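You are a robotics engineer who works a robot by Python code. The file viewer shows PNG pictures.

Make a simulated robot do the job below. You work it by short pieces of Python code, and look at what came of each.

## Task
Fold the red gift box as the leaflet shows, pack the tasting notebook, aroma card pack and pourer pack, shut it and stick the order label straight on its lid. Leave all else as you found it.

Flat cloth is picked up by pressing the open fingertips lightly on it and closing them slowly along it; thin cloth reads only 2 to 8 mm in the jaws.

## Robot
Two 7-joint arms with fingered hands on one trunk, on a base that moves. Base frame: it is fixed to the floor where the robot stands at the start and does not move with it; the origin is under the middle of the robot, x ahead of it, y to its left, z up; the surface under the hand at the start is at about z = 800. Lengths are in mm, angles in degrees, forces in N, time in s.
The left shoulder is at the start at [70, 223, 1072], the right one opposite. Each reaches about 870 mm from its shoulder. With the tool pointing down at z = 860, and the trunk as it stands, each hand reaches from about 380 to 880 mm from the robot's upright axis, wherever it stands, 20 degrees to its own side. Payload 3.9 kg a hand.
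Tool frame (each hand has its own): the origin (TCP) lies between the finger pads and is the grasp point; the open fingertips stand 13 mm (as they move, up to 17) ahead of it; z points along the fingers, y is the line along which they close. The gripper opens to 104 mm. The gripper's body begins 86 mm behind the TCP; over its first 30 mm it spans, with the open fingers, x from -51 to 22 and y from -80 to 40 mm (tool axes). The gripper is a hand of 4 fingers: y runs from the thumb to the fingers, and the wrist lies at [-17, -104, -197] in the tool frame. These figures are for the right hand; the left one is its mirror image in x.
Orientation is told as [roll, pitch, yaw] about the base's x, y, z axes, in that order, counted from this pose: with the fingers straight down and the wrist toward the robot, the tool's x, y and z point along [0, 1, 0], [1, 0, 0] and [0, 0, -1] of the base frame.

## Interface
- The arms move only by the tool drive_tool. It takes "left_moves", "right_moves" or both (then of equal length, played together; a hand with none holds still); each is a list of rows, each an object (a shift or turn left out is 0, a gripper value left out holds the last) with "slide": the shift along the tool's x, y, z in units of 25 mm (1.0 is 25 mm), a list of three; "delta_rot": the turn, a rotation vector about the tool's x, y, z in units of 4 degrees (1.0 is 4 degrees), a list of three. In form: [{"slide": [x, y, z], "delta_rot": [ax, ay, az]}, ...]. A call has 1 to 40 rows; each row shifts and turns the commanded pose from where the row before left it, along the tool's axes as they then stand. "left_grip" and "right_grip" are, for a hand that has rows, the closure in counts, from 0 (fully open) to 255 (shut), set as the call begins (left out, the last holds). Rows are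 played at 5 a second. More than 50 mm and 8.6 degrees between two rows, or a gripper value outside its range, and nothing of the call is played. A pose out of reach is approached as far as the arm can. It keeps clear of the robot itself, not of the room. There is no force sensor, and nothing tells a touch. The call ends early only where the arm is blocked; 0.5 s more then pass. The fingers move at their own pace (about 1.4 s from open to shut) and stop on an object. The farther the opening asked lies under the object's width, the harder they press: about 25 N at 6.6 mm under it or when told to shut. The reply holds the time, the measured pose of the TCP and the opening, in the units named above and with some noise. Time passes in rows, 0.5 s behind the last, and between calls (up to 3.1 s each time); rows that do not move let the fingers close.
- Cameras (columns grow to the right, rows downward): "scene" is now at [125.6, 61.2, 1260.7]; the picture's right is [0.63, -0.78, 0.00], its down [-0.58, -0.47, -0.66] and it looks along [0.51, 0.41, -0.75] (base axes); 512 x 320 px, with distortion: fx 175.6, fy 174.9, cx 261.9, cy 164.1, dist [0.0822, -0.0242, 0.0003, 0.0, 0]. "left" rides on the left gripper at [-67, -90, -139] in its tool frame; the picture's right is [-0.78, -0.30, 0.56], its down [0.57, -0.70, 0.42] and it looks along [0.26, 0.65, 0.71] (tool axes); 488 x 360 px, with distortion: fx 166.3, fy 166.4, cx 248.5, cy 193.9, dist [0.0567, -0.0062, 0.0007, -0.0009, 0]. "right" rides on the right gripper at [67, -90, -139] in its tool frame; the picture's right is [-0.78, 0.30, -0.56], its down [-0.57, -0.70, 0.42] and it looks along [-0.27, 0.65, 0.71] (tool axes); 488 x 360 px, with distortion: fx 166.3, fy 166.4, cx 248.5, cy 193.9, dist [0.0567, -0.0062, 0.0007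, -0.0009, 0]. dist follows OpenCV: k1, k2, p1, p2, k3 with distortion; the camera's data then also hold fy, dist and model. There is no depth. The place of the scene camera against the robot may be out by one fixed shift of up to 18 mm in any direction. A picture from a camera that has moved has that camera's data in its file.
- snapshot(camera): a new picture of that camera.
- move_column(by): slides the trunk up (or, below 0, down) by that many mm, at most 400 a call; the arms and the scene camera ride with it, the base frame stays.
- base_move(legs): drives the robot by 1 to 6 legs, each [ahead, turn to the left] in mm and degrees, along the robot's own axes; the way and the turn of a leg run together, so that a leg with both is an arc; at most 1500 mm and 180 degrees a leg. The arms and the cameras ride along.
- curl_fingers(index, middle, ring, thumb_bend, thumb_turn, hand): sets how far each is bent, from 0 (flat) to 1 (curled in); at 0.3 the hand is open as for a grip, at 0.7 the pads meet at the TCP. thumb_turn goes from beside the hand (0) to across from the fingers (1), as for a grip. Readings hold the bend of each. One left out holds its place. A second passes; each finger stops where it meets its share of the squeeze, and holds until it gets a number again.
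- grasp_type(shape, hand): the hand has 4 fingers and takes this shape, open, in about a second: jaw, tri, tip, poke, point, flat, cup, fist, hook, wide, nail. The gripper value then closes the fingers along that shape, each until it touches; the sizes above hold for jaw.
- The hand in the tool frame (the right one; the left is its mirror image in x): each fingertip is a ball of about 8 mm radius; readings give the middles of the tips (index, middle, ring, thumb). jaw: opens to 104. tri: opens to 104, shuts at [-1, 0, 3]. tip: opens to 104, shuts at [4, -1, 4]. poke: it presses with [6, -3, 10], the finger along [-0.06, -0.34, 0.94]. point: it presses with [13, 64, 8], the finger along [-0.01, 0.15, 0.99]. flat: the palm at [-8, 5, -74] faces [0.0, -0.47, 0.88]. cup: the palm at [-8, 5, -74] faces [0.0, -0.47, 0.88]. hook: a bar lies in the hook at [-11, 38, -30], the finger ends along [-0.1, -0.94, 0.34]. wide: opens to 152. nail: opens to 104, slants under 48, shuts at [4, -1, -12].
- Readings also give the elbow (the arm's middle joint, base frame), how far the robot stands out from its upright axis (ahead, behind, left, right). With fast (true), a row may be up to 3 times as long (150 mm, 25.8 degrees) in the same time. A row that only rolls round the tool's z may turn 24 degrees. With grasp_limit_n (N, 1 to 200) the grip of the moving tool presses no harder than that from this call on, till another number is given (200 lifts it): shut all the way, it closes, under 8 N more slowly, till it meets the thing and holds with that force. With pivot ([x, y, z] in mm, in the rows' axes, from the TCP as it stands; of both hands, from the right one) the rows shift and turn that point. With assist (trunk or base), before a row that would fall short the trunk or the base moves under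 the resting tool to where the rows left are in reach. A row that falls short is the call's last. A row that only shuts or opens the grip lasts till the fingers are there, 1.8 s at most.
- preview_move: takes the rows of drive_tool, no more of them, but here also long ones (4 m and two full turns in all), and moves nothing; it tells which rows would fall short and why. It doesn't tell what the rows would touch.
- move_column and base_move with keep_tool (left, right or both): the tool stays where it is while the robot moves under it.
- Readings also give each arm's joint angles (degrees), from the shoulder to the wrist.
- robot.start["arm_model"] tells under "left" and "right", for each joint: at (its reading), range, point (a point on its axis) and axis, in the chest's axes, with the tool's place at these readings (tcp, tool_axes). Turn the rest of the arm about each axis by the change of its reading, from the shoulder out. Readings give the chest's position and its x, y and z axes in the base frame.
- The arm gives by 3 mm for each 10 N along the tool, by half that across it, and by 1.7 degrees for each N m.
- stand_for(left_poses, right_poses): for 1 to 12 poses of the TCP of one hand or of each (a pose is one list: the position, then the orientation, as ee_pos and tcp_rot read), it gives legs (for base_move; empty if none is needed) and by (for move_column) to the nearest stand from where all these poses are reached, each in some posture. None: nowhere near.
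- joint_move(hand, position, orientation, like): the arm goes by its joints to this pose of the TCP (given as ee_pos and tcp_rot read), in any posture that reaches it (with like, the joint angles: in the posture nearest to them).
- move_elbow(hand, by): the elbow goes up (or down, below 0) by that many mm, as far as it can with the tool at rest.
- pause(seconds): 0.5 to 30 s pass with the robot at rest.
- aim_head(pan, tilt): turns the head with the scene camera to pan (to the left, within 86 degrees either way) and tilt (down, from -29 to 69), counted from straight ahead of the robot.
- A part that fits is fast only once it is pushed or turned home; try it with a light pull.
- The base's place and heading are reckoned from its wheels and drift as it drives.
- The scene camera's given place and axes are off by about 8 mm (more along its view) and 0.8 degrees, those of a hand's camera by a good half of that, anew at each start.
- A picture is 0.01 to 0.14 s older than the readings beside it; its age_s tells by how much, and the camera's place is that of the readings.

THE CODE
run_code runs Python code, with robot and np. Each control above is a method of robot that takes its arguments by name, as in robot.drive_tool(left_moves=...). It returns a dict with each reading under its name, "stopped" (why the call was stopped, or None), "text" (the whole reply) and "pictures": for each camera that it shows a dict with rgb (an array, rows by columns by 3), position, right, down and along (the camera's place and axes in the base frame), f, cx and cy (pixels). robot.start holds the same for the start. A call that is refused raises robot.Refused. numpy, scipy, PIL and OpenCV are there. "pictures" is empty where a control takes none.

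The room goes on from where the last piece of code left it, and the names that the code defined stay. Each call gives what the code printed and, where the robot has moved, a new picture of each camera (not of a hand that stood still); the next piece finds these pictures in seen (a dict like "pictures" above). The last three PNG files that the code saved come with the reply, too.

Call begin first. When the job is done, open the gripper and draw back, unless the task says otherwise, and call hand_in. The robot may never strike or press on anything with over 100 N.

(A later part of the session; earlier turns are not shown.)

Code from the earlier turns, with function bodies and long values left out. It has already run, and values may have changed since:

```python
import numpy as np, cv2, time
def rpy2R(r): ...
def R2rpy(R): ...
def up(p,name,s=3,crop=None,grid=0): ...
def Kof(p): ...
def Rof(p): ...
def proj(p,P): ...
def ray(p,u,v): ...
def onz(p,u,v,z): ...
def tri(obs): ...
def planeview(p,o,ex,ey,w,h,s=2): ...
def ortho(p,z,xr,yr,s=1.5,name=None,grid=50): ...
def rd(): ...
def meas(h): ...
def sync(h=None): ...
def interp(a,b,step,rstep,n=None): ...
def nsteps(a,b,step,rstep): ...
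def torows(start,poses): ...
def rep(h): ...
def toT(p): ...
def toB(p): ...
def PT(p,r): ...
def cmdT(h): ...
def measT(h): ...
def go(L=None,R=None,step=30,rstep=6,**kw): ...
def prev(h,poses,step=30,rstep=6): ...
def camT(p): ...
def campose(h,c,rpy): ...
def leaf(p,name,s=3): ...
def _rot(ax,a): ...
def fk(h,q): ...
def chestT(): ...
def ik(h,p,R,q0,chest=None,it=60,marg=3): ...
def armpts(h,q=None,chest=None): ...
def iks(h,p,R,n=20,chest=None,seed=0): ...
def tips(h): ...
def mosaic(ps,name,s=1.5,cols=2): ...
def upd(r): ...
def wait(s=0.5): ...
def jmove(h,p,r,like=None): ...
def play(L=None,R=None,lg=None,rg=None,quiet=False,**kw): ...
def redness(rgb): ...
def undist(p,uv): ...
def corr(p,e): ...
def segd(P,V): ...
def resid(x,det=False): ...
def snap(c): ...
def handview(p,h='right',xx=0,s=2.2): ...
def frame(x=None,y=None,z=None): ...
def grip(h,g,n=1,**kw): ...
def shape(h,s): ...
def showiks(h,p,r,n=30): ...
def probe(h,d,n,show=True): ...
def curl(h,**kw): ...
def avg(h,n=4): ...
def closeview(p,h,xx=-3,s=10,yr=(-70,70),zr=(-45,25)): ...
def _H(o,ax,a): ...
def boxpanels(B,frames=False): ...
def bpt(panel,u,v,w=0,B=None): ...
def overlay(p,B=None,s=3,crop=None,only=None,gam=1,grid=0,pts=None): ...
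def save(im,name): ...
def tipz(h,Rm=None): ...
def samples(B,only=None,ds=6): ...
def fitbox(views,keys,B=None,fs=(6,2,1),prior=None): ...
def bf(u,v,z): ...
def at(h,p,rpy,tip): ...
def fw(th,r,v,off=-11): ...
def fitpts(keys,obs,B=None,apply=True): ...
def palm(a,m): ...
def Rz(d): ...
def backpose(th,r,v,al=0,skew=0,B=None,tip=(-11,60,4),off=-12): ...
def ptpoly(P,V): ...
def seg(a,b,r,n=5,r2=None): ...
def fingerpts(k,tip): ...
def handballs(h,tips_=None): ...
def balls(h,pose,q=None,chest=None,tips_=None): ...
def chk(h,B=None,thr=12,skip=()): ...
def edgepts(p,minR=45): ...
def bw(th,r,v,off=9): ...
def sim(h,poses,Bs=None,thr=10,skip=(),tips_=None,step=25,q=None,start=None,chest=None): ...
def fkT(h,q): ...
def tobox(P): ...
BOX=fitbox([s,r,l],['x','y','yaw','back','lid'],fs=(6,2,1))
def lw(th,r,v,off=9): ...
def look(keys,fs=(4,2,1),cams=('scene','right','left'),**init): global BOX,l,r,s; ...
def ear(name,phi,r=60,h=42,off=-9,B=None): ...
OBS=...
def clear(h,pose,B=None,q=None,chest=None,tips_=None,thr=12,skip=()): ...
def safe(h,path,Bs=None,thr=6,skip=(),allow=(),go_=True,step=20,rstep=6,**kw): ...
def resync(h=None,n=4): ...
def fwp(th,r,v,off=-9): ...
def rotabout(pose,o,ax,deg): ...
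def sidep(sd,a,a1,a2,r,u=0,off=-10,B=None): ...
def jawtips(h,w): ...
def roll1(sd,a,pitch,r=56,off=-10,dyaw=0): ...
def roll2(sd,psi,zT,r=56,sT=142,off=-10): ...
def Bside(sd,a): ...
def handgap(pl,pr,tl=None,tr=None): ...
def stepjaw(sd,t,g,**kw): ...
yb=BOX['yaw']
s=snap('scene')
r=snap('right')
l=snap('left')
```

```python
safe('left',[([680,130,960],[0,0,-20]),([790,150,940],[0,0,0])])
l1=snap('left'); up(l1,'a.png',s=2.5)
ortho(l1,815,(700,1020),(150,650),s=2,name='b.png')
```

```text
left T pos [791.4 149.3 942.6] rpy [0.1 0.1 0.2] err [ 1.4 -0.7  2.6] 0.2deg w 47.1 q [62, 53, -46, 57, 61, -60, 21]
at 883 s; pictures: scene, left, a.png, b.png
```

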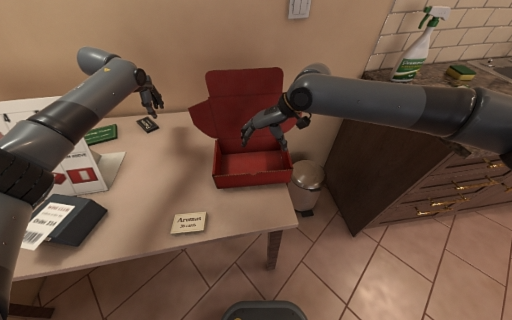

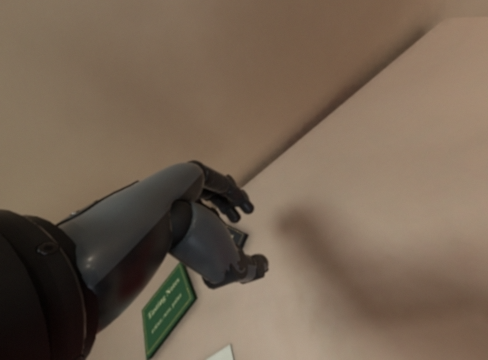

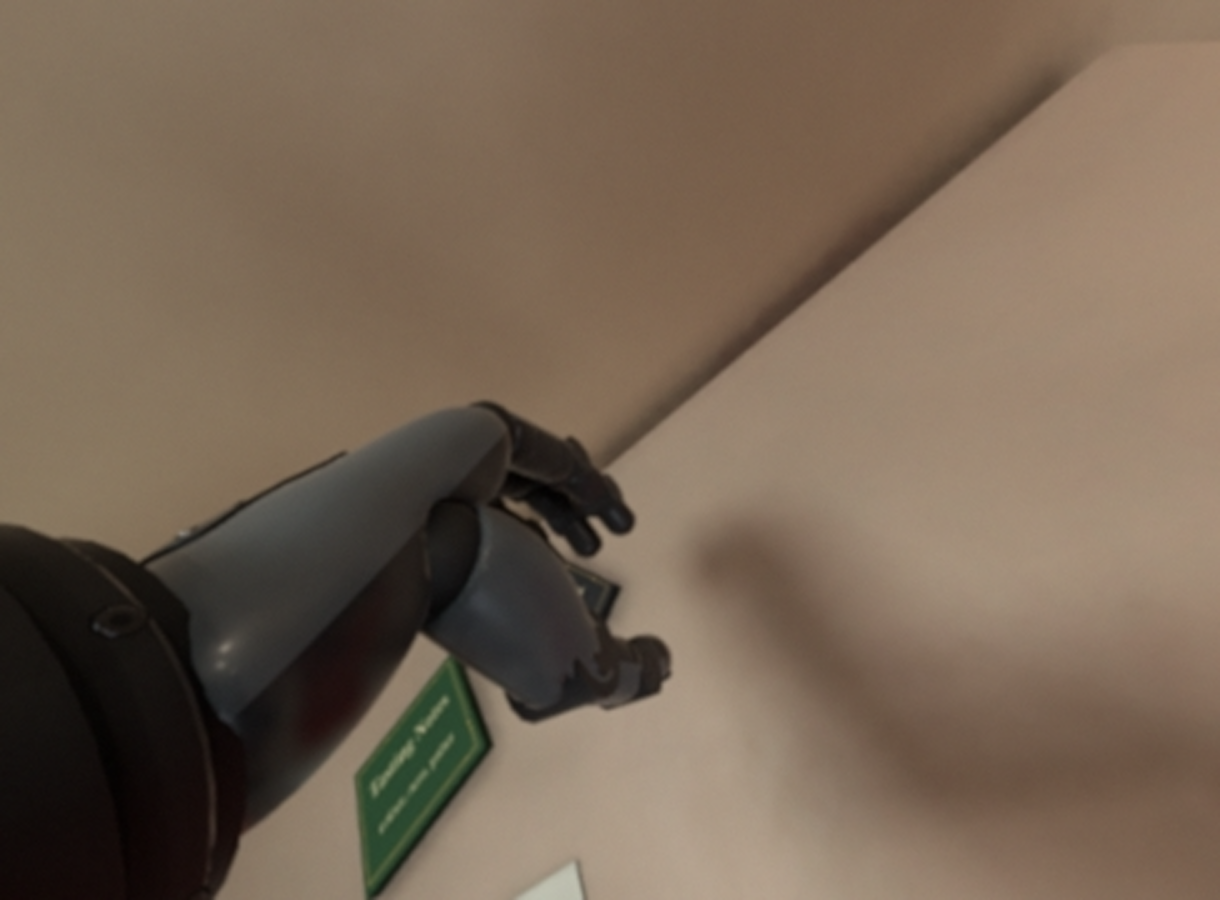

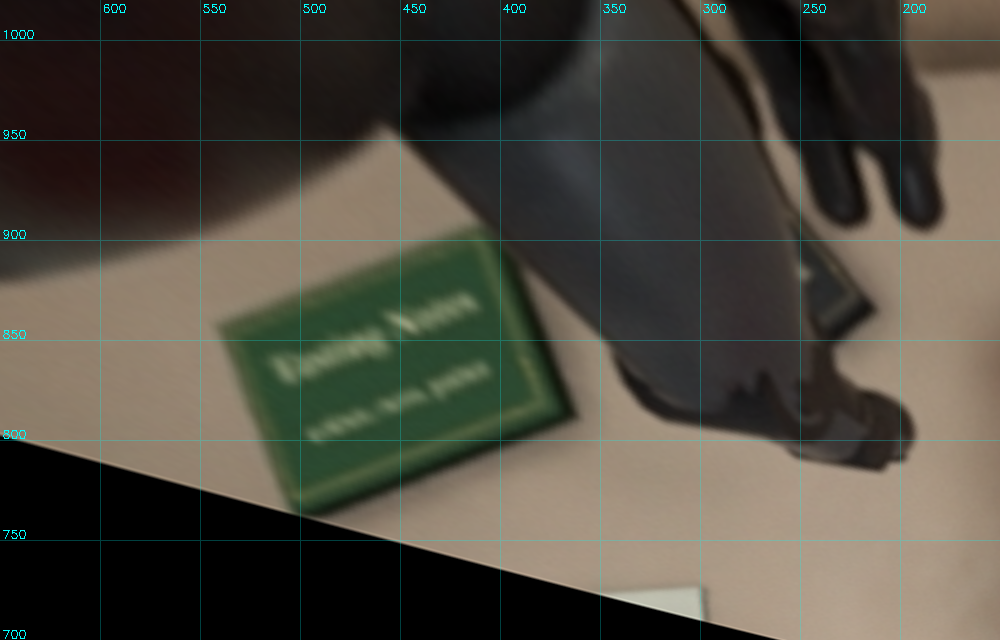

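```python
print(OBS)
sim('left',[([780,170,940],[0,0,25]),([770,190,930],[0,0,50]),([760,200,930],[0,0,70])],thr=60)
```

```text
{'leaflet': array([[ 533.,  297.,  800.],
       [ 700.,  300., 1055.],
       [ 690.,  760., 1055.],
       [ 523.,  760.,  800.]]), 'foot': array([[533., 297., 802.],
       [720., 300., 802.],
       [710., 760., 802.],
       [523., 760., 802.]]), 'dispTop': array([[465., 255., 862.],
       [330., 300., 862.],
       [365., 420., 862.],
       [505., 375., 862.]]), 'dispSide': array([[465., 255., 862.],
       [350., 293., 862.],
       [350., 293., 800.],
       [465., 255., 800.]]), 'wall': array([[1040., -700.,  700.],
       [1000.,  900.,  700.],
       [1000.,  900., 1600.],
       [1040., -700., 1600.]])}
  0 [61, 55, -49, 62, 47, -68, 52] ikerr 0 elb [333, 194, 1098] {}
  1 [63, 50, -51, 57, 40, -80, 75] ikerr 0 elb [344, 173, 1094] {}
  2 [67, 44, -53, 46, 37, -89, 89] ikerr 0 elb [360, 141, 1099] {}
at 883 s; pictures: none, as the robot has not moved
```

```python
safe('left',[([780,170,940],[0,0,25]),([780,200,910],[0,0,45])])
l2=snap('left'); s2=snap('scene'); up(l2,'a.png',s=2.5)
ortho(l2,815,(700,1020),(150,650),s=2,name='b.png')
ortho(s2,815,(700,1020),(150,650),s=2,name='c.png')
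```

```text
left T pos [781.3 199.2 912.1] rpy [-0.3  0.  45.2] err [ 1.3 -0.8  2.1] 0.4deg w 47.1 q [62, 49, -52, 51, 41, -73, 69]
at 885 s; pictures: scene, left, a.png, b.png, c.png
```

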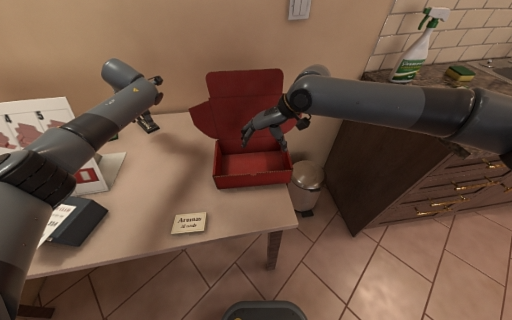

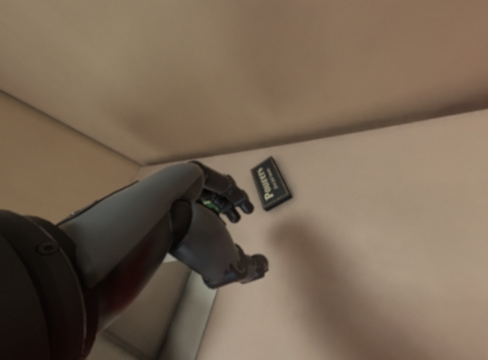

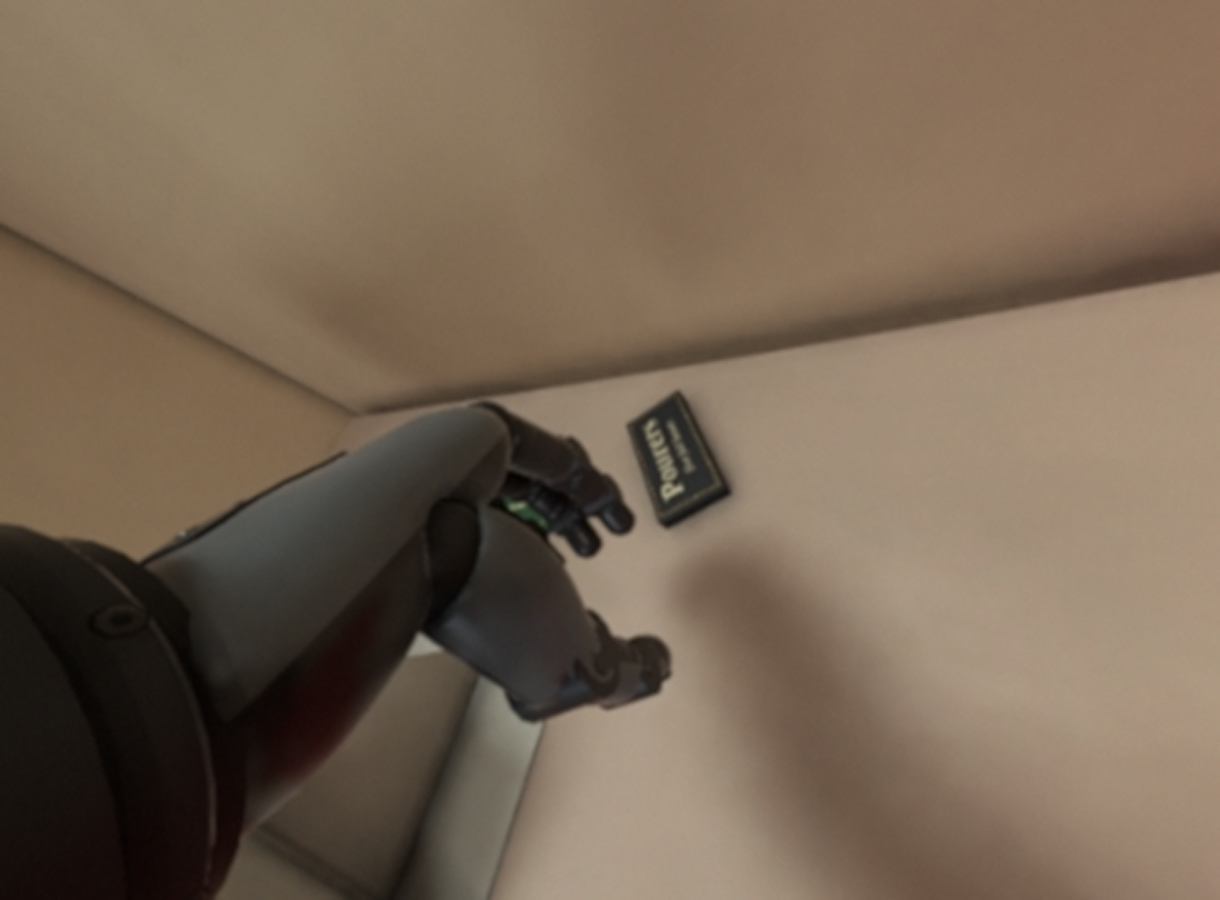

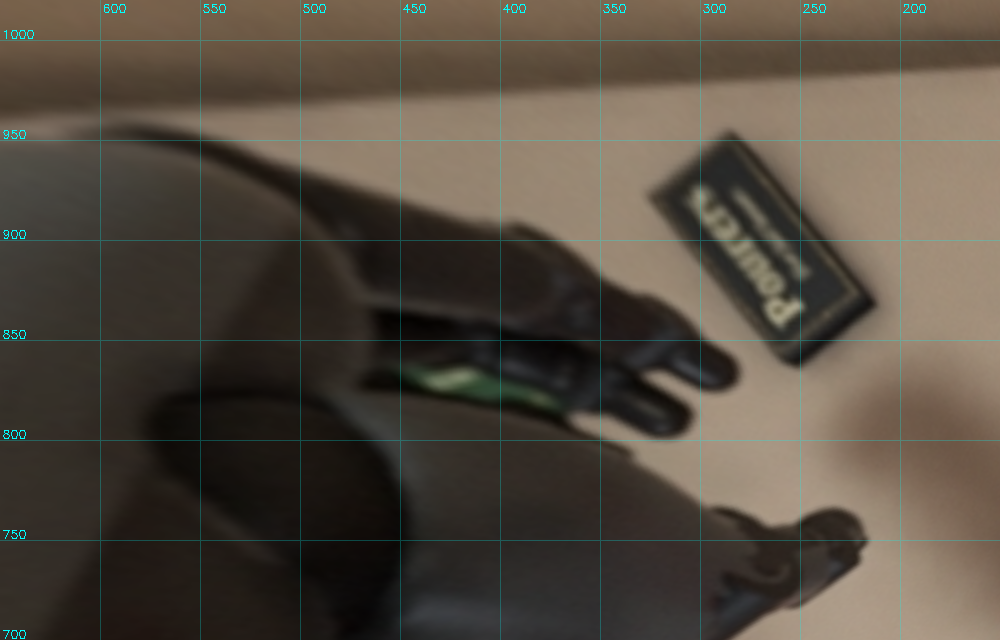

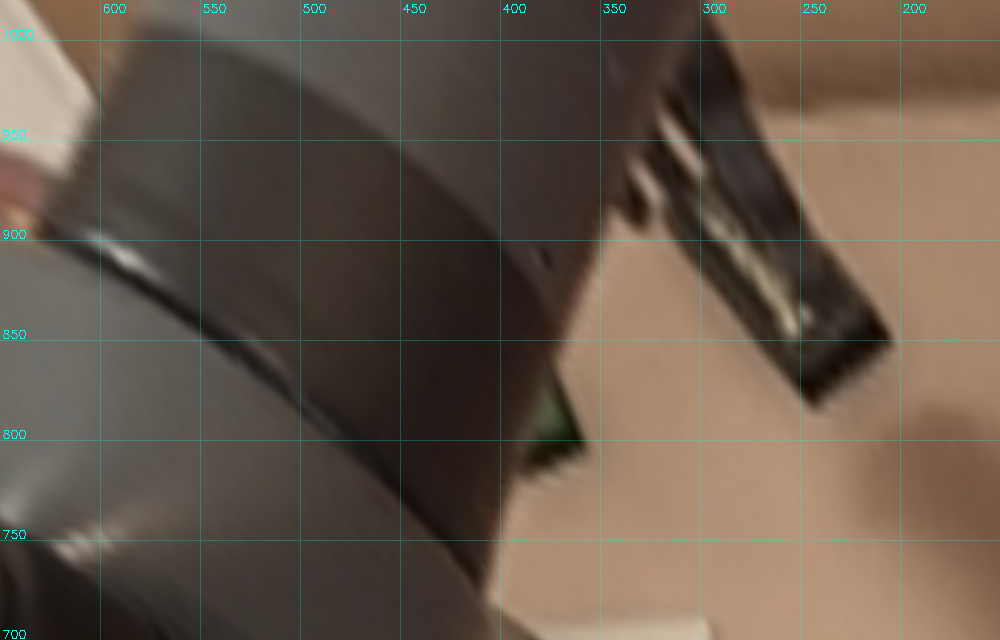

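```python
def cub(c):
    x,y,a,Lx,Ly,H=c[:6]; z0=c[6] if len(c)>6 else 800; a=np.radians(a); e1=np.array([np.cos(a),np.sin(a),0]); e2=np.array([-np.sin(a),np.cos(a),0])
    return np.array([np.array([x,y,z0+k*H])+i*Lx/2*e1+j*Ly/2*e2 for k in (0,1) for i,j in ((-1,-1),(1,-1),(1,1),(-1,1))])
def ovc(p,cs,s=8,crop=None,gam=0.6):
    if crop is None:
        uv=np.vstack([proj(p,cub(c)) for c in cs]); a=uv.min(0)-12; b=uv.max(0)+12
        crop=(int(max(a[0],0)),int(max(a[1],0)),int(min(b[0],p['rgb'].shape[1])),int(min(b[1],p['rgb'].shape[0]))); s=min(12,900/max(crop[2]-crop[0],crop[3]-crop[1]))
    im=p['rgb'][crop[1]:crop[3],crop[0]:crop[2]]; im=(255*(im/255.)**gam).astype(np.uint8)
    im=cv2.resize(im,None,fx=s,fy=s,interpolation=cv2.INTER_CUBIC)
    for c in cs:
        V=cub(c)
        for i,j in [(0,1),(1,2),(2,3),(3,0),(4,5),(5,6),(6,7),(7,4),(0,4),(1,5),(2,6),(3,7)]:
            uv=proj(p,np.linspace(V[i],V[j],8)); q=((uv-np.array(crop[:2])+0.5)*s).astype(np.int32)
            cv2.polylines(im,[q],False,(0,255,255) if i>=4 else (255,80,255),1,cv2.LINE_AA)
    return im
NB=[838,452,110,140,100,12]; PO=[897,271,41,105,50,12]
save(ovc(l1,[NB]),'a.png'); save(ovc(l2,[PO]),'b.png')
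```

```text
at 885 s; pictures: a.png, b.png
```

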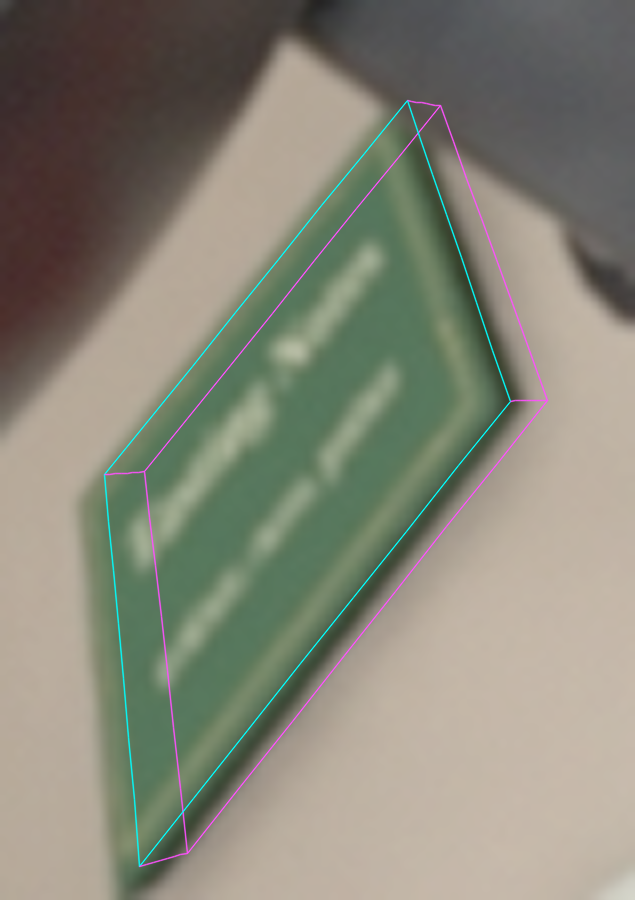

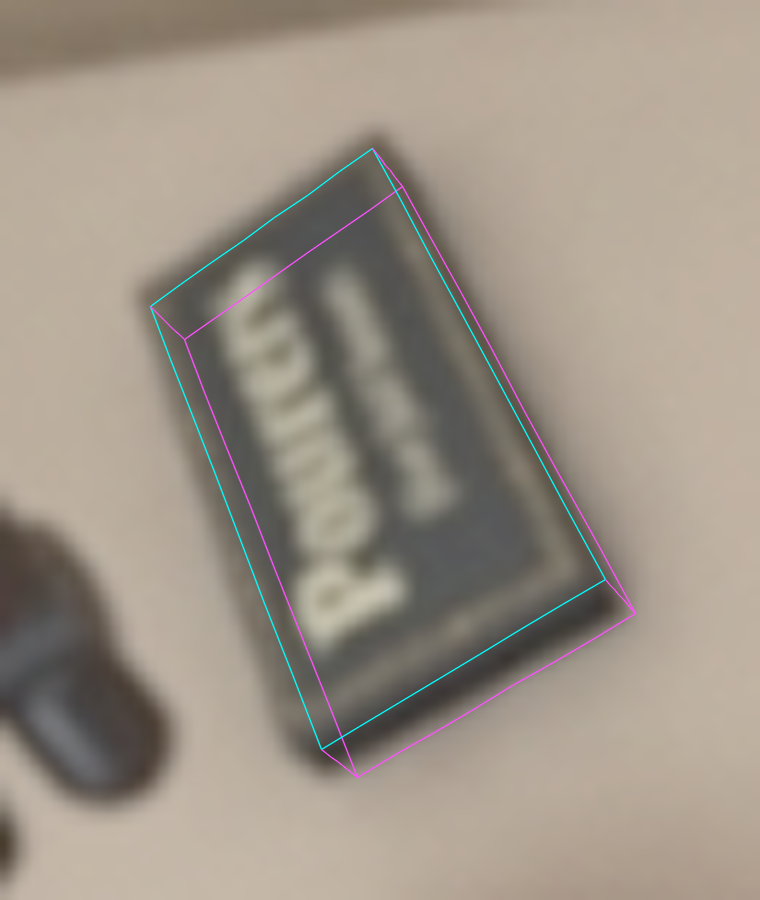

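```python
print(chestT()); print(armpts('left'))
print(robot.start['arm_model']['left'].keys() if isinstance(robot.start['arm_model']['left'],dict) else type(robot.start['arm_model']['left']))
am=robot.start['arm_model']['left']
print({k:(v if k!='joints' else [(j['range']) for j in v]) for k,v in am.items()} if isinstance(am,dict) else am)
b=balls('left',cmdT('left')); print(type(b), len(b)); print(b[0] if not isinstance(b,dict) else b.keys())
import dis
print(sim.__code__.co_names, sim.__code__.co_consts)
```

```text
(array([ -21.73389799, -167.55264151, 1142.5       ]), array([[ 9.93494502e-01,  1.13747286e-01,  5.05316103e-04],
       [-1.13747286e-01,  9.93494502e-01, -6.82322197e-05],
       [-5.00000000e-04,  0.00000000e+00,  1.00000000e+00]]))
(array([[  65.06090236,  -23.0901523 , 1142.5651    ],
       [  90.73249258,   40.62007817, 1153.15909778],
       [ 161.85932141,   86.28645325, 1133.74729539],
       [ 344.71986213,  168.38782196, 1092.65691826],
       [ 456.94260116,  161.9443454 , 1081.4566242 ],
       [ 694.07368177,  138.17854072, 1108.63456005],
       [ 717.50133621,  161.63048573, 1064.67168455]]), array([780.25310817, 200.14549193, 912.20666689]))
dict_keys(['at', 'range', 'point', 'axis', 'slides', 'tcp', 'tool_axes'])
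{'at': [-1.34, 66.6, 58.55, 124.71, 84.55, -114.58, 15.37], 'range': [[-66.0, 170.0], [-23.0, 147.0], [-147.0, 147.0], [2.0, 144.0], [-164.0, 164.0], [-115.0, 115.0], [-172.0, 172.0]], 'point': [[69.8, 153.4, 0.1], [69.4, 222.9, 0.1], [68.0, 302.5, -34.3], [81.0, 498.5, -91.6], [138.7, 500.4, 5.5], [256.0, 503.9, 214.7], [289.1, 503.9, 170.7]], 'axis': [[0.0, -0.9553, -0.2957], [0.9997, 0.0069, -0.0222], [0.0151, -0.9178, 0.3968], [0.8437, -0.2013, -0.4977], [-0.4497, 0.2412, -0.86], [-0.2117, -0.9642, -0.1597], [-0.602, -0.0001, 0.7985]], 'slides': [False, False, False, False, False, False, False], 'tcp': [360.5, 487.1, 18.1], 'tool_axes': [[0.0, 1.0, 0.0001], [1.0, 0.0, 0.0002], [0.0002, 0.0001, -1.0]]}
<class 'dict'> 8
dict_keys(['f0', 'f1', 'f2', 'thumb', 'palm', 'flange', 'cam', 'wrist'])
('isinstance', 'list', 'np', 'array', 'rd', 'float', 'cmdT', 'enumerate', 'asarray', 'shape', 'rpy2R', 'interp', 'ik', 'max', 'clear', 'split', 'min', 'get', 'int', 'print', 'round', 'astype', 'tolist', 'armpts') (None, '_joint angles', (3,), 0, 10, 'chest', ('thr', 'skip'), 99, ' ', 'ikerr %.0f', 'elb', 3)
at 885 s; pictures: none, as the robot has not moved
```

```python
def chestat(X,Y,hd,z=1142): return (np.array([X,Y,z],float),Rz(hd))
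NB=[837,459,110,148,102,13]; PO=[898,275,41,110,52,14]
TW=np.array([[-13,84,-10],[11,86,-10],[35,85,-13],[0,-84,-12.]])
TH=np.array([[-12,59,3],[11,60,4],[35,60,0],[-55,10,-50.]])
pp=[([898,275,880],[0,0,41]),([898,275,800],[0,0,41])]
hk=[at('left',[808,560,860],[0,-20,85],TH[1]),at('left',[808,560,809],[0,-20,85],TH[1]),at('left',[810,400,809],[0,-20,85],TH[1]),at('left',[810,250,809],[0,-20,85],TH[1])]
for st in [(25,-128,-45),(60,-100,-30),(50,-60,-40),(40,-50,-55)]:
    print(st); ch=chestat(*st)
    q0=np.array([62, 49, -52, 51, 41, -73, 69.]); q0[1]+=-(st[2]+6)*0.8; q0[3]=75
    st0=(np.array([800,200,900.]),rpy2R([0,0,41]))
    q=sim('left',pp,thr=70,tips_=TW,chest=ch,q=q0,start=st0,skip=('table',))
    q=sim('left',hk,thr=70,tips_=TH,chest=ch,q=q0,start=st0,skip=('table',))
```

```text
(25, -128, -45)
  0 [26, 96, -63, 49, 88, -43, 61] ikerr 0 elb [474, 142, 1161] {'f0-wall': 37, 'f1-wall': 50, 'f2-wall': 66}
  1 [26, 83, -65, 36, 86, -38, 60] ikerr 0 elb [487, 118, 1101] {'f0-wall': 37, 'f0-table': 2, 'f1-wall': 50, 'f1-table': 2, 'f2-wall': 66, 'f2-table': 5, 'thumb-table': 3}
  0 [22, 86, -102, 31, 96, -45, 105] ikerr 43 elb [470, 144, 1102] {'palm-leaflet': 60, 'flange-leaflet': 39, 'wrist-leaflet': 14, 'fore-leaflet': -13, 'f0-table': 53, 'f1-table': 52, 'f2-table': 56, 'thumb-table': 70}
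  1 [18, 82, -100, 31, 95, -43, 110] ikerr 63 elb [463, 146, 1080] {'f0-table': 2, 'f1-table': 1, 'f2-table': 5, 'thumb-table': 19, 'wrist-leaflet': 63, 'fore-leaflet': -12, 'f2-foot': 62, 'palm-table': 70, 'flange-table': 64, 'fore-foot': 53}
  2 [44, 87, -111, 53, 76, -59, 128] ikerr 47 elb [495, 109, 1130] {'f0-table': 2, 'f1-table': 1, 'f2-foot': 61, 'f2-table': 5, 'thumb-table': 19, 'palm-table': 70, 'flange-table': 64, 'fore-leaflet': 10, 'fore-foot': 53}
  3 [56, 86, -109, 70, 69, -77, 140] ikerr 0 elb [507, 86, 1151] {'f0-table': 2, 'f1-table': 1, 'f2-foot': 59, 'f2-table': 5, 'thumb-table': 19, 'palm-table': 70, 'flange-table': 64, 'fore-wingL': 1, 'fore-lid': 69, 'fore-sideL': 69}
(60, -100, -30)
  0 [33, 83, -45, 64, 57, -60, 72] ikerr 0 elb [460, 242, 1121] {'f0-wall': 37, 'f1-wall': 50, 'fore-leaflet': 53, 'f2-wall': 66}
  1 [32, 74, -49, 55, 53, -53, 74] ikerr 0 elb [467, 223, 1081] {'f0-wall': 37, 'f0-table': 2, 'f1-wall': 50, 'f1-table': 2, 'f2-wall': 66, 'f2-table': 5, 'thumb-table': 3, 'fore-leaflet': 48}
  0 [30, 75, -56, 37, 43, -66, 105] ikerr 0 elb [459, 231, 1077] {'palm-leaflet': 60, 'flange-leaflet': 39, 'wrist-leaflet': 14, 'fore-leaflet': -34, 'f0-table': 53, 'f1-table': 52, 'f2-table': 56, 'thumb-table': 70}
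  1 [45, 65, -115, 21, 85, -51, 108] ikerr 2 elb [485, 181, 1054] {'f0-table': 2, 'f1-table': 1, 'f2-table': 5, 'thumb-table': 19, 'wrist-leaflet': 63, 'fore-leaflet': -24, 'f2-foot': 62, 'palm-table': 70, 'flange-table': 64, 'fore-foot': 57}
  2 [27, 33, 28, 44, -43, -80, 90] ikerr 6 elb [447, 113, 950] {'f0-table': 2, 'f1-table': 1, 'f2-foot': 61, 'f2-table': 5, 'thumb-table': 19, 'palm-table': 70, 'flange-table': 64, 'fore-leaflet': 23, 'fore-foot': 61}
  3 [32, 21, 21, 50, -49, -92, 95] ikerr 0 elb [442, 47, 935] {'f0-table': 2, 'f1-table': 1, 'f2-foot': 59, 'f2-table': 5, 'thumb-table': 19, 'palm-table': 70, 'flange-table': 64, 'fore-wingL': 4, 'fore-back': 42, 'fore-bearL': 43, 'fore-sideL': 38, 'fore-spL': 39, 'fore-inL': 47, 'fore-lid': 50, 'fore-fearL': 61}
(50, -60, -40)
  0 [22, 98, -51, 71, 68, -52, 81] ikerr 0 elb [470, 251, 1171] {'f0-wall': 37, 'f1-wall': 50, 'fore-leaflet': 52, 'f2-wall': 66}
  1 [22, 88, -54, 64, 62, -47, 85] ikerr 0 elb [480, 240, 1123] {'f0-wall': 37, 'f0-table': 2, 'f1-wall': 50, 'f1-table': 2, 'f2-wall': 66, 'f2-table': 5, 'thumb-table': 3, 'fore-leaflet': 41}
  0 [15, 90, -63, 51, 59, -64, 116] ikerr 0 elb [468, 255, 1126] {'palm-leaflet': 60, 'flange-leaflet': 39, 'wrist-leaflet': 14, 'fore-leaflet': -38, 'f0-table': 53, 'f1-table': 52, 'f2-table': 56, 'thumb-table': 70}
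  1 [18, 80, -65, 40, 57, -60, 115] ikerr 0 elb [475, 235, 1078] {'f0-table': 2, 'f1-table': 1, 'f2-table': 5, 'thumb-table': 19, 'wrist-leaflet': 63, 'fore-leaflet': -40, 'f2-foot': 62, 'palm-table': 70, 'flange-table': 64, 'fore-foot': 57}
  2 [22, 86, -62, 69, 50, -82, 131] ikerr 0 elb [482, 236, 1110] {'f0-table': 2, 'f1-table': 1, 'f2-foot': 61, 'f2-table': 5, 'thumb-table': 19, 'palm-table': 70, 'flange-table': 64, 'fore-leaflet': -18, 'fore-foot': 58}
  3 [33, 75, -62, 74, 47, -100, 137] ikerr 0 elb [506, 189, 1082] {'f0-table': 2, 'f1-table': 1, 'f2-foot': 59, 'f2-table': 5, 'thumb-table': 19, 'palm-table': 70, 'flange-table': 64, 'fore-leaflet': 68, 'fore-wingL': 23, 'fore-sideL': 69}
(40, -50, -55)
  0 [27, 113, -86, 71, 92, -33, 81] ikerr 0 elb [495, 170, 1232] {'f0-wall': 37, 'f1-wall': 50, 'f2-wall': 66}
  1 [23, 103, -89, 65, 88, -27, 88] ikerr 0 elb [514, 161, 1183] {'f0-wall': 37, 'f0-table': 2, 'f1-wall': 50, 'f1-table': 2, 'f2-wall': 66, 'f2-table': 5, 'thumb-table': 3}
  0 [14, 96, -101, 47, 95, -44, 116] ikerr 0 elb [512, 171, 1144] {'palm-leaflet': 60, 'flange-leaflet': 39, 'wrist-leaflet': 14, 'fore-leaflet': -13, 'f0-table': 53, 'f1-table': 52, 'f2-table': 56, 'thumb-table': 70}
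  1 [10, 82, -99, 30, 101, -44, 111] ikerr 0 elb [508, 162, 1075] {'f0-table': 2, 'f1-table': 1, 'f2-table': 5, 'thumb-table': 19, 'wrist-leaflet': 63, 'fore-leaflet': -9, 'f2-foot': 62, 'palm-table': 70, 'flange-table': 64, 'fore-foot': 57}
  2 [32, 100, -102, 72, 74, -62, 140] ikerr 0 elb [521, 152, 1174] {'f0-table': 2, 'f1-table': 1, 'f2-foot': 61, 'f2-table': 5, 'thumb-table': 19, 'palm-table': 70, 'flange-table': 64, 'fore-leaflet': 11, 'fore-foot': 58}
  3 [43, 96, -96, 81, 70, -82, 147] ikerr 0 elb [534, 126, 1169] {'f0-table': 2, 'f1-table': 1, 'f2-foot': 59, 'f2-table': 5, 'thumb-table': 19, 'palm-table': 70, 'flange-table': 64, 'fore-wingL': 12}
at 885 s; pictures: none, as the robot has not moved
```

```python
def best(h,pose,ch,tips_,n=25,thr=90):
    out=[]
    Rm=rpy2R(pose[1]) if np.shape(pose[1])==(3,) else pose[1]
    sol=iks(h,np.array(pose[0],float),Rm,n=n,chest=ch)
    for q in sol:
        q=np.array(q if np.shape(q)==(7,) else q[0],float)
        c=clear(h,(np.array(pose[0],float),Rm),q=q,chest=ch,tips_=tips_,thr=thr)
        c={k:int(v) for k,v in c.items() if 'table' not in k and 'foot' not in k} if isinstance(c,dict) else c
        out.append((q,c))
    return out
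TWR=TW*[-1,1,1]
o=best('right',([837,459,800],[0,0,110]),chestat(85,100,60),TWR,n=6)
for q,c in o: print(np.round(q),c)
```

```text
at 885 s; pictures: none, as the robot has not moved
```

```python
print(iks('left',*cmdT('left'),n=4)[:2])
def scan(h,pose,tips_,stands,n=6):
    for st in stands:
        o=best(h,pose,chestat(*st),tips_,n=n,thr=120)
        o=[(min(list(c.values())+[120]),q,c) for q,c in o if q[4]>0 and q[5]<0]
        if not o: print(st,'none'); continue
        o.sort(key=lambda t:-t[0]); m,q,c=o[0]
        print(st,np.round(q).astype(int).tolist(),m,dict(sorted(c.items(),key=lambda t:t[1])[:3]), 'worst',o[-1][0])
print('right, length grip')
scan('right',([837,459,800],[0,0,110]),TWR,[(85,200,60),(120,150,60),(120,200,45),(150,150,45),(150,200,30),(85,150,80),(120,100,70)])
print('left rolled pinch')
for ro,yw in ((40,20),(50,20),(40,35)):
    Rm=Rz(yw)@rotabout((np.zeros(3),rpy2R([0,0,0])),np.zeros(3),np.array([1,0,0.]),ro)[1]
    print(ro,yw,np.round(R2rpy(Rm)),np.round(np.array([856,402,812])+Rm@np.array([17,-104,-197])))
    scan('left',([856,402,812],Rm),TW,[(25,-128,-45),(60,-100,-30),(40,-80,-45),(80,-80,-15)])
```

```text
[array([  61.01134571,   43.59430695,  -16.15606131,   37.44732046,
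       -161.        ,   73.15451309, -136.05156975]), array([  83.3512156 ,    9.06842144,  100.8933753 ,   30.35457704,
       -101.00464172,  -53.051409  ,   34.57308981])]
right, length grip
(85, 200, 60) none
(120, 150, 60) none
(120, 200, 45) none
(150, 150, 45) none
(150, 200, 30) none
(85, 150, 80) none
(120, 100, 70) none
left rolled pinch
40 20 [40.  0. 20.] [797. 260. 974.]
(25, -128, -45) none
Traceback (most recent call last):
  File "code139", line 15, in <module>
    scan('left',([856,402,812],Rm),TW,[(25,-128,-45),(60,-100,-30),(40,-80,-45),(80,-80,-15)])
    ~~~~^^^^^^^^^^^^^^^^^^^^^^^^^^^^^^^^^^^^^^^^^^^^^^^^^^^^^^^^^^^^^^^^^^^^^^^^^^^^^^^^^^^^^^
  File "code139", line 5, in scan
    o=[(min(list(c.values())+[120]),q,c) for q,c in o if q[4]>0 and q[5]<0]
                 ^^^^^^^^
AttributeError: 'list' object has no attribute 'values'
at 885 s; pictures: none, as the robot has not moved
```

```python
print(clear('left',cmdT('left'),q=np.array(rd()['left_joint angles']),thr=110))
print(ik('left',*cmdT('left'),np.array(rd()['left_joint angles'])))
print(armpts('right')); print(rd()['right_joint angles'])
```

```text
['f0-table 98', 'f1-table 98', 'f2-leaflet 103', 'f2-table 101', 'thumb-table 98', 'palm-leaflet 90', 'cam-wingL 108', 'fore-wingL 72']
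(array([ 62.33404658,  48.57533904, -52.34116487,  51.23725421,
        40.72804031, -72.43216953,  69.09081992]), np.float64(0.015664295427692182), np.float64(0.0016855932962363909))
(array([[  30.12911097, -328.19231379, 1142.5651    ],
       [  42.83386333, -394.72687474, 1158.3102633 ],
       [ 101.76353479, -458.26367667, 1162.10131419],
       [ 261.05592109, -586.37977148, 1169.94356125],
       [ 342.71645924, -508.25607516, 1165.77206973],
       [ 513.90259923, -341.56934386, 1146.57375377],
       [ 525.90715656, -310.51189807, 1102.82281653]]), array([ 536.50524456, -237.15682231,  950.59358429]))
[78.8, 56.6, -71.8, 106.3, 99.6, -50.6, -13.3]
at 885 s; pictures: none, as the robot has not moved
```

```python
def cdict(c): return {x.split()[0]:int(x.split()[1]) for x in c}
rng=np.random.default_rng(0)
def scan(h,pose,tips_,stands,n=8,drop=('table','foot')):
    p=np.array(pose[0],float); Rm=rpy2R(pose[1]) if np.shape(pose[1])==(3,) else pose[1]
    for st in stands:
        ch=chestat(*st); o=[]; be=1e9
        for i in range(n):
            q0=np.array([50,60,-55,55,80,-55,20.])+rng.normal(size=7)*[15,15,20,10,20,10,40]
            q,e1,e2=ik(h,p,Rm,q0,chest=ch); be=min(be,e1)
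            if e1<1 and e2<0.5 and q[4]>0 and q[5]<0:
                c={k:v for k,v in cdict(clear(h,(p,Rm),q=q,chest=ch,tips_=tips_,thr=120)).items() if not any(d in k for d in drop)}
                o.append((min(list(c.values())+[120]),q,c))
        if not o: print(st,'none',round(be)); continue
        o.sort(key=lambda t:-t[0]); m,q,c=o[0]
        print(st,np.round(q).astype(int).tolist(),m,dict(sorted(c.items(),key=lambda t:t[1])[:3]), 'worst',o[-1][0])
print('right, length grip')
scan('right',([837,459,800],[0,0,110]),TWR,[(85,200,60),(120,150,60),(120,200,45),(150,150,45),(150,200,30),(85,150,80),(120,100,70)])
print('left rolled pinch')
for ro,yw in ((40,20),(50,20),(40,35)):
    print(ro,yw)
    scan('left',([856,402,812],[ro,0,yw]),TW,[(25,-128,-45),(60,-100,-30),(40,-80,-45),(80,-80,-15)])
```

```text
right, length grip
(85, 200, 60) [50, 69, -56, 47, 126, -65, -76] -2 {'fore-leaflet': -2} worst -6
(120, 150, 60) [53, 69, -61, 55, 125, -58, -68] 26 {'fore-leaflet': 26} worst 22
(120, 200, 45) [59, 47, -51, 45, 108, -67, -69] 6 {'fore-leaflet': 6} worst 4
(150, 150, 45) [61, 44, -54, 47, 106, -64, -63] 27 {'fore-leaflet': 27} worst 17
(150, 200, 30) none 10
(85, 150, 80) [41, 90, -76, 45, 160, -61, -88] 16 {'fore-leaflet': 16, 'elbow-leaflet': 89} worst -5
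(120, 100, 70) [45, 75, -55, 54, 127, -58, -68] 28 {'fore-leaflet': 28} worst 25
left rolled pinch
40 20
(25, -128, -45) none 6
(60, -100, -30) [70, 76, -136, 53, 71, -38, 63] 25 {'fore-leaflet': 25, 'f0-wall': 64, 'f1-wall': 68} worst 15
(40, -80, -45) [25, 91, -83, 52, 62, -41, 57] 26 {'fore-leaflet': 26, 'f0-wall': 64, 'f1-wall': 68} worst 22
(80, -80, -15) [49, 56, -63, 43, 30, -61, 42] 4 {'fore-leaflet': 4, 'f0-wall': 64, 'f1-wall': 68} worst 2
50 20
(25, -128, -45) none 13
(60, -100, -30) [60, 73, -120, 47, 61, -49, 58] 41 {'fore-leaflet': 41, 'f0-wall': 64, 'f1-wall': 66} worst 31
(40, -80, -45) [44, 86, -115, 49, 66, -43, 61] 52 {'fore-leaflet': 52, 'f0-wall': 64, 'f1-wall': 66} worst 38
(80, -80, -15) [50, 47, -60, 31, 18, -63, 38] 30 {'fore-leaflet': 30, 'f0-wall': 64, 'f1-wall': 66} worst 22
40 35
(25, -128, -45) none 41
(60, -100, -30) none 4
(40, -80, -45) none 3
(80, -80, -15) none 13
at 885 s; pictures: none, as the robot has not moved
```

```python
safe('left',[([720,170,950],[0,0,20]),([640,140,960],[0,0,-10])])
safe('right',[([500,-290,975],[0,0,50]),([470,-380,975],[0,0,25])])
print(chestT()[0], R2rpy(chestT()[1]) if 0 else np.degrees(np.arctan2(chestT()[1][1,0],chestT()[1][0,0])))
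print(rd()['robot x, y, heading'], rd()['stands out'])
```

```text
left T pos [640.3 140.1 964.5] rpy [  0.1  -0.1 -10. ] err [0.3 0.1 4.5] 0.1deg w 47.1 q [37, 84, -34, 106, 70, -58, 31]
right T pos [ 470.  -380.1  975.7] rpy [ 0.  -0.6 24.5] err [ 0.  -0.1  0.7] 0.8deg w 111.1 q [73, 91, -74, 137, 70, -48, 43]
[ -22.10898683 -167.10620186 1141.9       ] -6.537069481408442
[32.4, -165.8, 12.2] [692.0, 235.0, 561.0, 556.0]
at 889 s; pictures: scene, right, left
```

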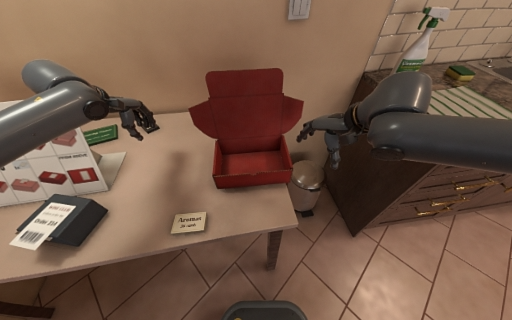

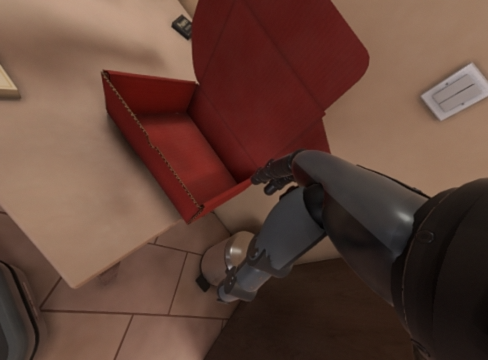

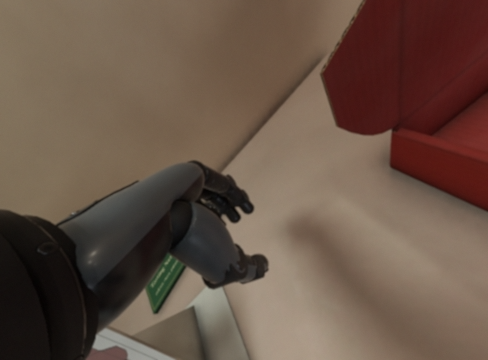

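```python
def baseT():
    c=chestT(); return np.round([c[0][0],c[0][1],np.degrees(np.arctan2(c[1][1,0],c[1][0,0])),c[0][2]],1)
r_=robot.base_move(legs=[[0,-38.5],[-200,0],[0,31],[110,0]],keep_tool='left'); upd(r_); sync(); print(r_['stopped'],baseT()); rep('left'); rep('right')
```

```text
None [ -22.  -166.8  -37.9 1142. ]
left T pos [642.8 140.  963.5] rpy [ -0.1  -0.2 -10.1] err [0. 0. 0.] 0.0deg w 47.1 q [33, 144, -74, 118, 121, -16, 10]
right T pos [ 289.3 -603.5  976.5] rpy [ 0.  -0.2 -6.5] err [0. 0. 0.] 0.0deg w 111.1 q [73, 91, -73, 137, 70, -48, 42]
at 895 s; pictures: scene, right
```

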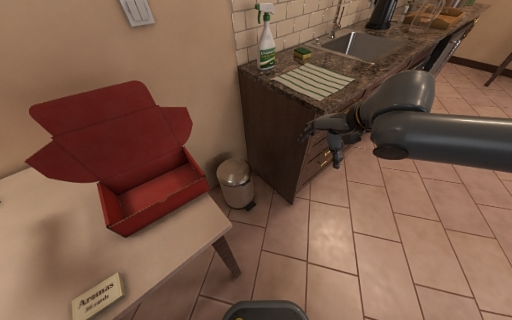

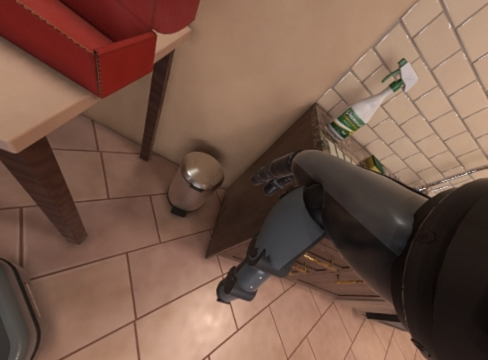

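```python
print(r_['text'][:600])
safe('left',[([700,150,930],[0,0,0])])
print(toT(np.array(rd()['left_elbow'])))
upd(robot.move_elbow(hand='left',by=-120)); sync(); rep('left'); print(toT(np.array(rd()['left_elbow'])))
```

```text
t: 894.6
left_ee_pos: [562.2, 341.6, 963.5]
left_tcp_rot: [-0.1, -0.2, 8.9]
left_gripper_width: 47.1
left_shape: jaw
left_bend: [0.52, 0.52, 0.52, 0.51, 1.0]
left_fingertips: [[-10.2, 30.8, 4.1], [10.4, 30.5, 4.3], [31.6, 30.5, 0.6], [-0.4, -31.2, 2.9]]
left_joint angles: [33.2, 144.0, -74.1, 117.8, 120.6, -15.9, 10.0]
left_elbow: [174.0, 229.9, 1343.8]
right_ee_pos: [470.0, -476.4, 976.5]
right_tcp_rot: [0.0, -0.2, 12.5]
right_gripper_width: 111.1
right_shape: wide
right_bend: [0.28, 0.28, 0.27, 0.4, 0.98]
right_fingertips: [[14.1, 63.3, 0.5], [-11.9, 64.0, 1.7], [-35.8, 64.3, -2.0], [0.2, -6
NOT MOVED {} ikerr 0 qmax [ 33. 144. -57. 118. 121.  -9.  39.] 
Traceback (most recent call last):
  File "code144", line 2, in <module>
    safe('left',[([700,150,930],[0,0,0])])
    ~~~~^^^^^^^^^^^^^^^^^^^^^^^^^^^^^^^^^^
  File "code93", line 19, in safe
    print('NOT MOVED',bad,'ikerr %.0f'%em,'qmax',np.round(qmax),tx[:160] if 'short' in tx else ''); raise RuntimeError('unsafe')
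                                                                                                    ^^^^^^^^^^^^^^^^^^^^^^^^^^^^
RuntimeError: unsafe
at 895 s; pictures: scene
```

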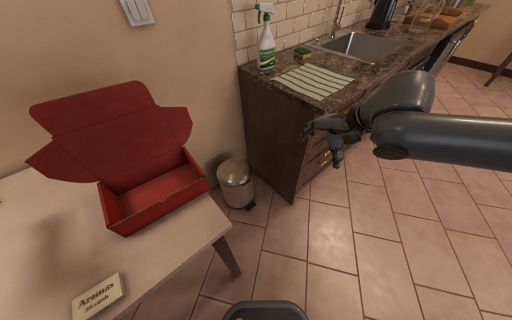

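```python
print(r_['text'][-500:])
r_=robot.move_elbow(hand='left',by=-120); upd(r_); sync(); rep('left'); print(toT(np.array(rd()['left_elbow'])))
safe('left',[([700,150,930],[0,0,0])]); print(toT(np.array(rd()['left_elbow'])))
```

```text
ight_fingertips: [[14.1, 63.3, 0.5], [-11.9, 64.0, 1.7], [-35.8, 64.3, -2.0], [0.2, -64.5, -0.8]]
right_joint angles: [73.0, 90.6, -73.3, 136.8, 70.4, -48.0, 42.2]
right_elbow: [63.4, -685.8, 1210.5]
trunk travel left (down, up): [-595.0, 345.0]
robot x, y, heading: [33.4, -167.6, -18.9]
stands out: [600.0, 237.0, 719.0, 555.0]
chest position: [33.5, -164.9, 1142.0]
chest axes: [[0.9458, -0.3247, 0.0], [0.3247, 0.9458, -0.0001], [0.0001, 0.0001, 1.0]]
head pan, tilt: [0.0, 50.1]
cut short: leg 1
left T pos [642.5 140.6 963.1] rpy [ -0.1  -0.2 -10.1] err [0. 0. 0.] 0.0deg w 47.1 q [89, 146, -109, 119, 85, -40, 21]
[ 201.65003981  229.0268793  1224.8       ]
NOT MOVED {} ikerr 0 qmax [  89.  146. -109.  119.   85.  -35.   39.] 
Traceback (most recent call last):
  File "code145", line 3, in <module>
    safe('left',[([700,150,930],[0,0,0])]); print(toT(np.array(rd()['left_elbow'])))
    ~~~~^^^^^^^^^^^^^^^^^^^^^^^^^^^^^^^^^^
  File "code93", line 19, in safe
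    print('NOT MOVED',bad,'ikerr %.0f'%em,'qmax',np.round(qmax),tx[:160] if 'short' in tx else ''); raise RuntimeError('unsafe')
                                                                                                    ^^^^^^^^^^^^^^^^^^^^^^^^^^^^
RuntimeError: unsafe
at 896 s; pictures: scene
```

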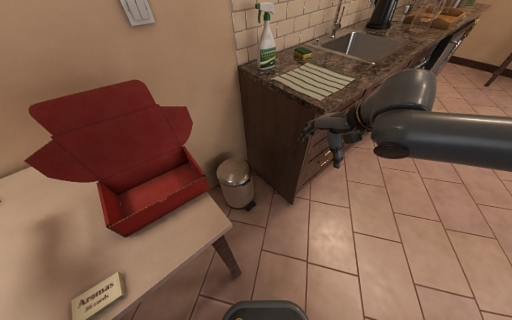

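```python
P_=[([700,140,940],[0,0,-5]),([760,140,920],[0,0,0])]
sim('left',P_,thr=50); print(prev('left',P_))
```

```text
0 [89, 134, -113, 108, 82, -36, 31] ikerr 0 elb [261, 218, 1228] {}
  1 [89, 120, -118, 94, 83, -32, 37] ikerr 0 elb [323, 191, 1230] {}
every row is in reach
left fingertips at the last pose, as now bent (base frame): [[706.0, 379.0, 916.0], [700.0, 399.0, 916.0], [693.0, 419.0, 920.0], [644.0, 368.0, 917.0]]
at 896 s; pictures: scene
```

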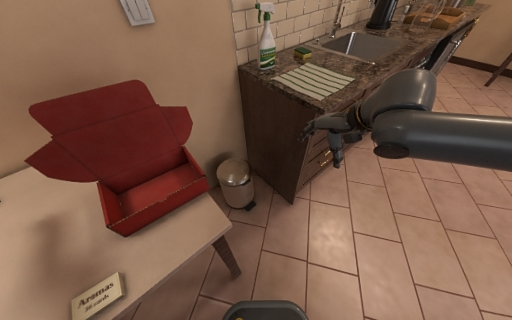

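```python
def bmove(legs,keep=None):
    r_=robot.base_move(legs=legs,**({'keep_tool':keep} if keep else {})); upd(r_); sync(); print('base',r_['stopped'],baseT(),'cut short' in r_['text'],np.round(rd()['left_joint angles']))
    if r_['stopped'] or 'cut short' in r_['text']: print(r_['text'][-200:]); raise RuntimeError('base short')
go(L=[([700,140,940],[0,0,-5]),([720,140,930],[0,0,0])])
bmove([[-150,0]],'left')
go(L=([660,140,950],[0,0,-5]))
upd(robot.move_elbow(hand='left',by=60)); sync(); rep('left')
b=baseT(); hd=np.degrees(np.arctan2(-80-b[1],40-b[0])); print(b,hd)
bmove([[0,hd-b[2]],[100,0]],'left'); rep('left'); rep('right')
```

```text
left T pos [719.5 140.3 929.7] rpy [0.  0.2 0.2] err [-0.5  0.3 -0.3] 0.3deg w 47.1 q [87, 129, -114, 104, 78, -34, 41]
base None [-138.4  -77.6  -37.8 1141.2] False [  89.  100. -116.   79.   88.  -34.   42.]
left T pos [660.  139.3 950.7] rpy [-0.1 -0.1 -4.9] err [ 0.  -0.7  0.7] 0.2deg w 47.1 q [91, 114, -113, 97, 80, -38, 43]
left T pos [661.  137.2 949.7] rpy [-0.2  0.  -4.9] err [0. 0. 0.] 0.0deg w 47.1 q [-21, 126, -15, 93, 102, -24, 41]
[-139.   -76.7  -37.8 1142.4] -1.0561712619492631
base None [-139.   -76.2  -23.1 1142.7] True [-63. 145.  31.  76. 115. -26.  34.]
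0, 244.0, 572.0, 555.0]
chest position: [-106.6, -117.3, 1142.7]
chest axes: [[0.9974, -0.0723, -0.0001], [0.0723, 0.9974, -0.0001], [0.0001, 0.0001, 1.0]]
head pan, tilt: [0.0, 50.1]
cut short: leg 1
Traceback (most recent call last):
  File "code147", line 9, in <module>
    bmove([[0,hd-b[2]],[100,0]],'left'); rep('left'); rep('right')
    ~~~~~^^^^^^^^^^^^^^^^^^^^^^^^^^^^^^
  File "code147", line 3, in bmove
    if r_['stopped'] or 'cut short' in r_['text']: print(r_['text'][-200:]); raise RuntimeError('base short')
                                                                             ^^^^^^^^^^^^^^^^^^^^^^^^^^^^^^^^
RuntimeError: base short
at 909 s; pictures: scene, right, left
```

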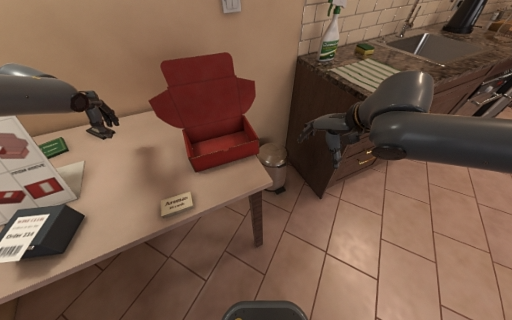

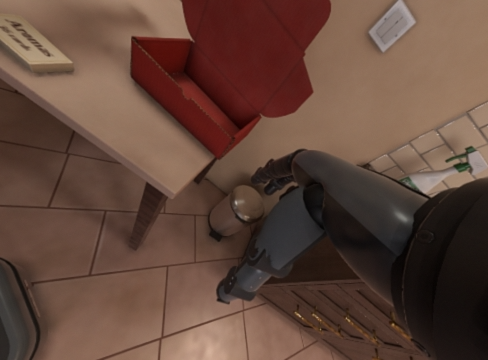

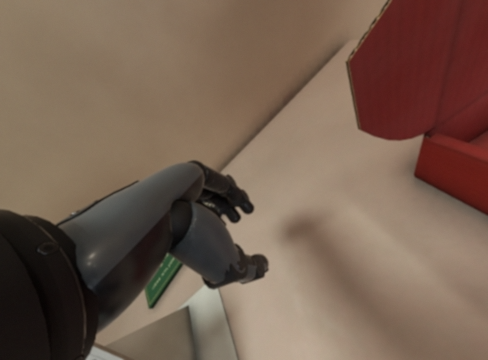

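```python
print(np.round(armpts('left')[0]), toT(np.array(rd()['left_elbow'])))
upd(robot.move_elbow(hand='left',by=-60)); sync(); rep('left'); print(toT(np.array(rd()['left_elbow'])))
```

```text
[[ -14.   37. 1143.]
 [  -5.  105. 1153.]
 [  61.  140. 1197.]
 [ 236.  209. 1279.]
 [ 341.  189. 1243.]
 [ 559.  165. 1147.]
 [ 592.  162. 1103.]] [ 236.80736115  208.88332558 1279.4       ]
left T pos [661.3 136.2 950.1] rpy [-0.1  0.3 -5.3] err [0. 0. 0.] 0.0deg w 47.1 q [-65, 143, 36, 76, 111, -27, 36]
[ 233.89534183  218.24121762 1271.4       ]
at 909 s; pictures: scene
```

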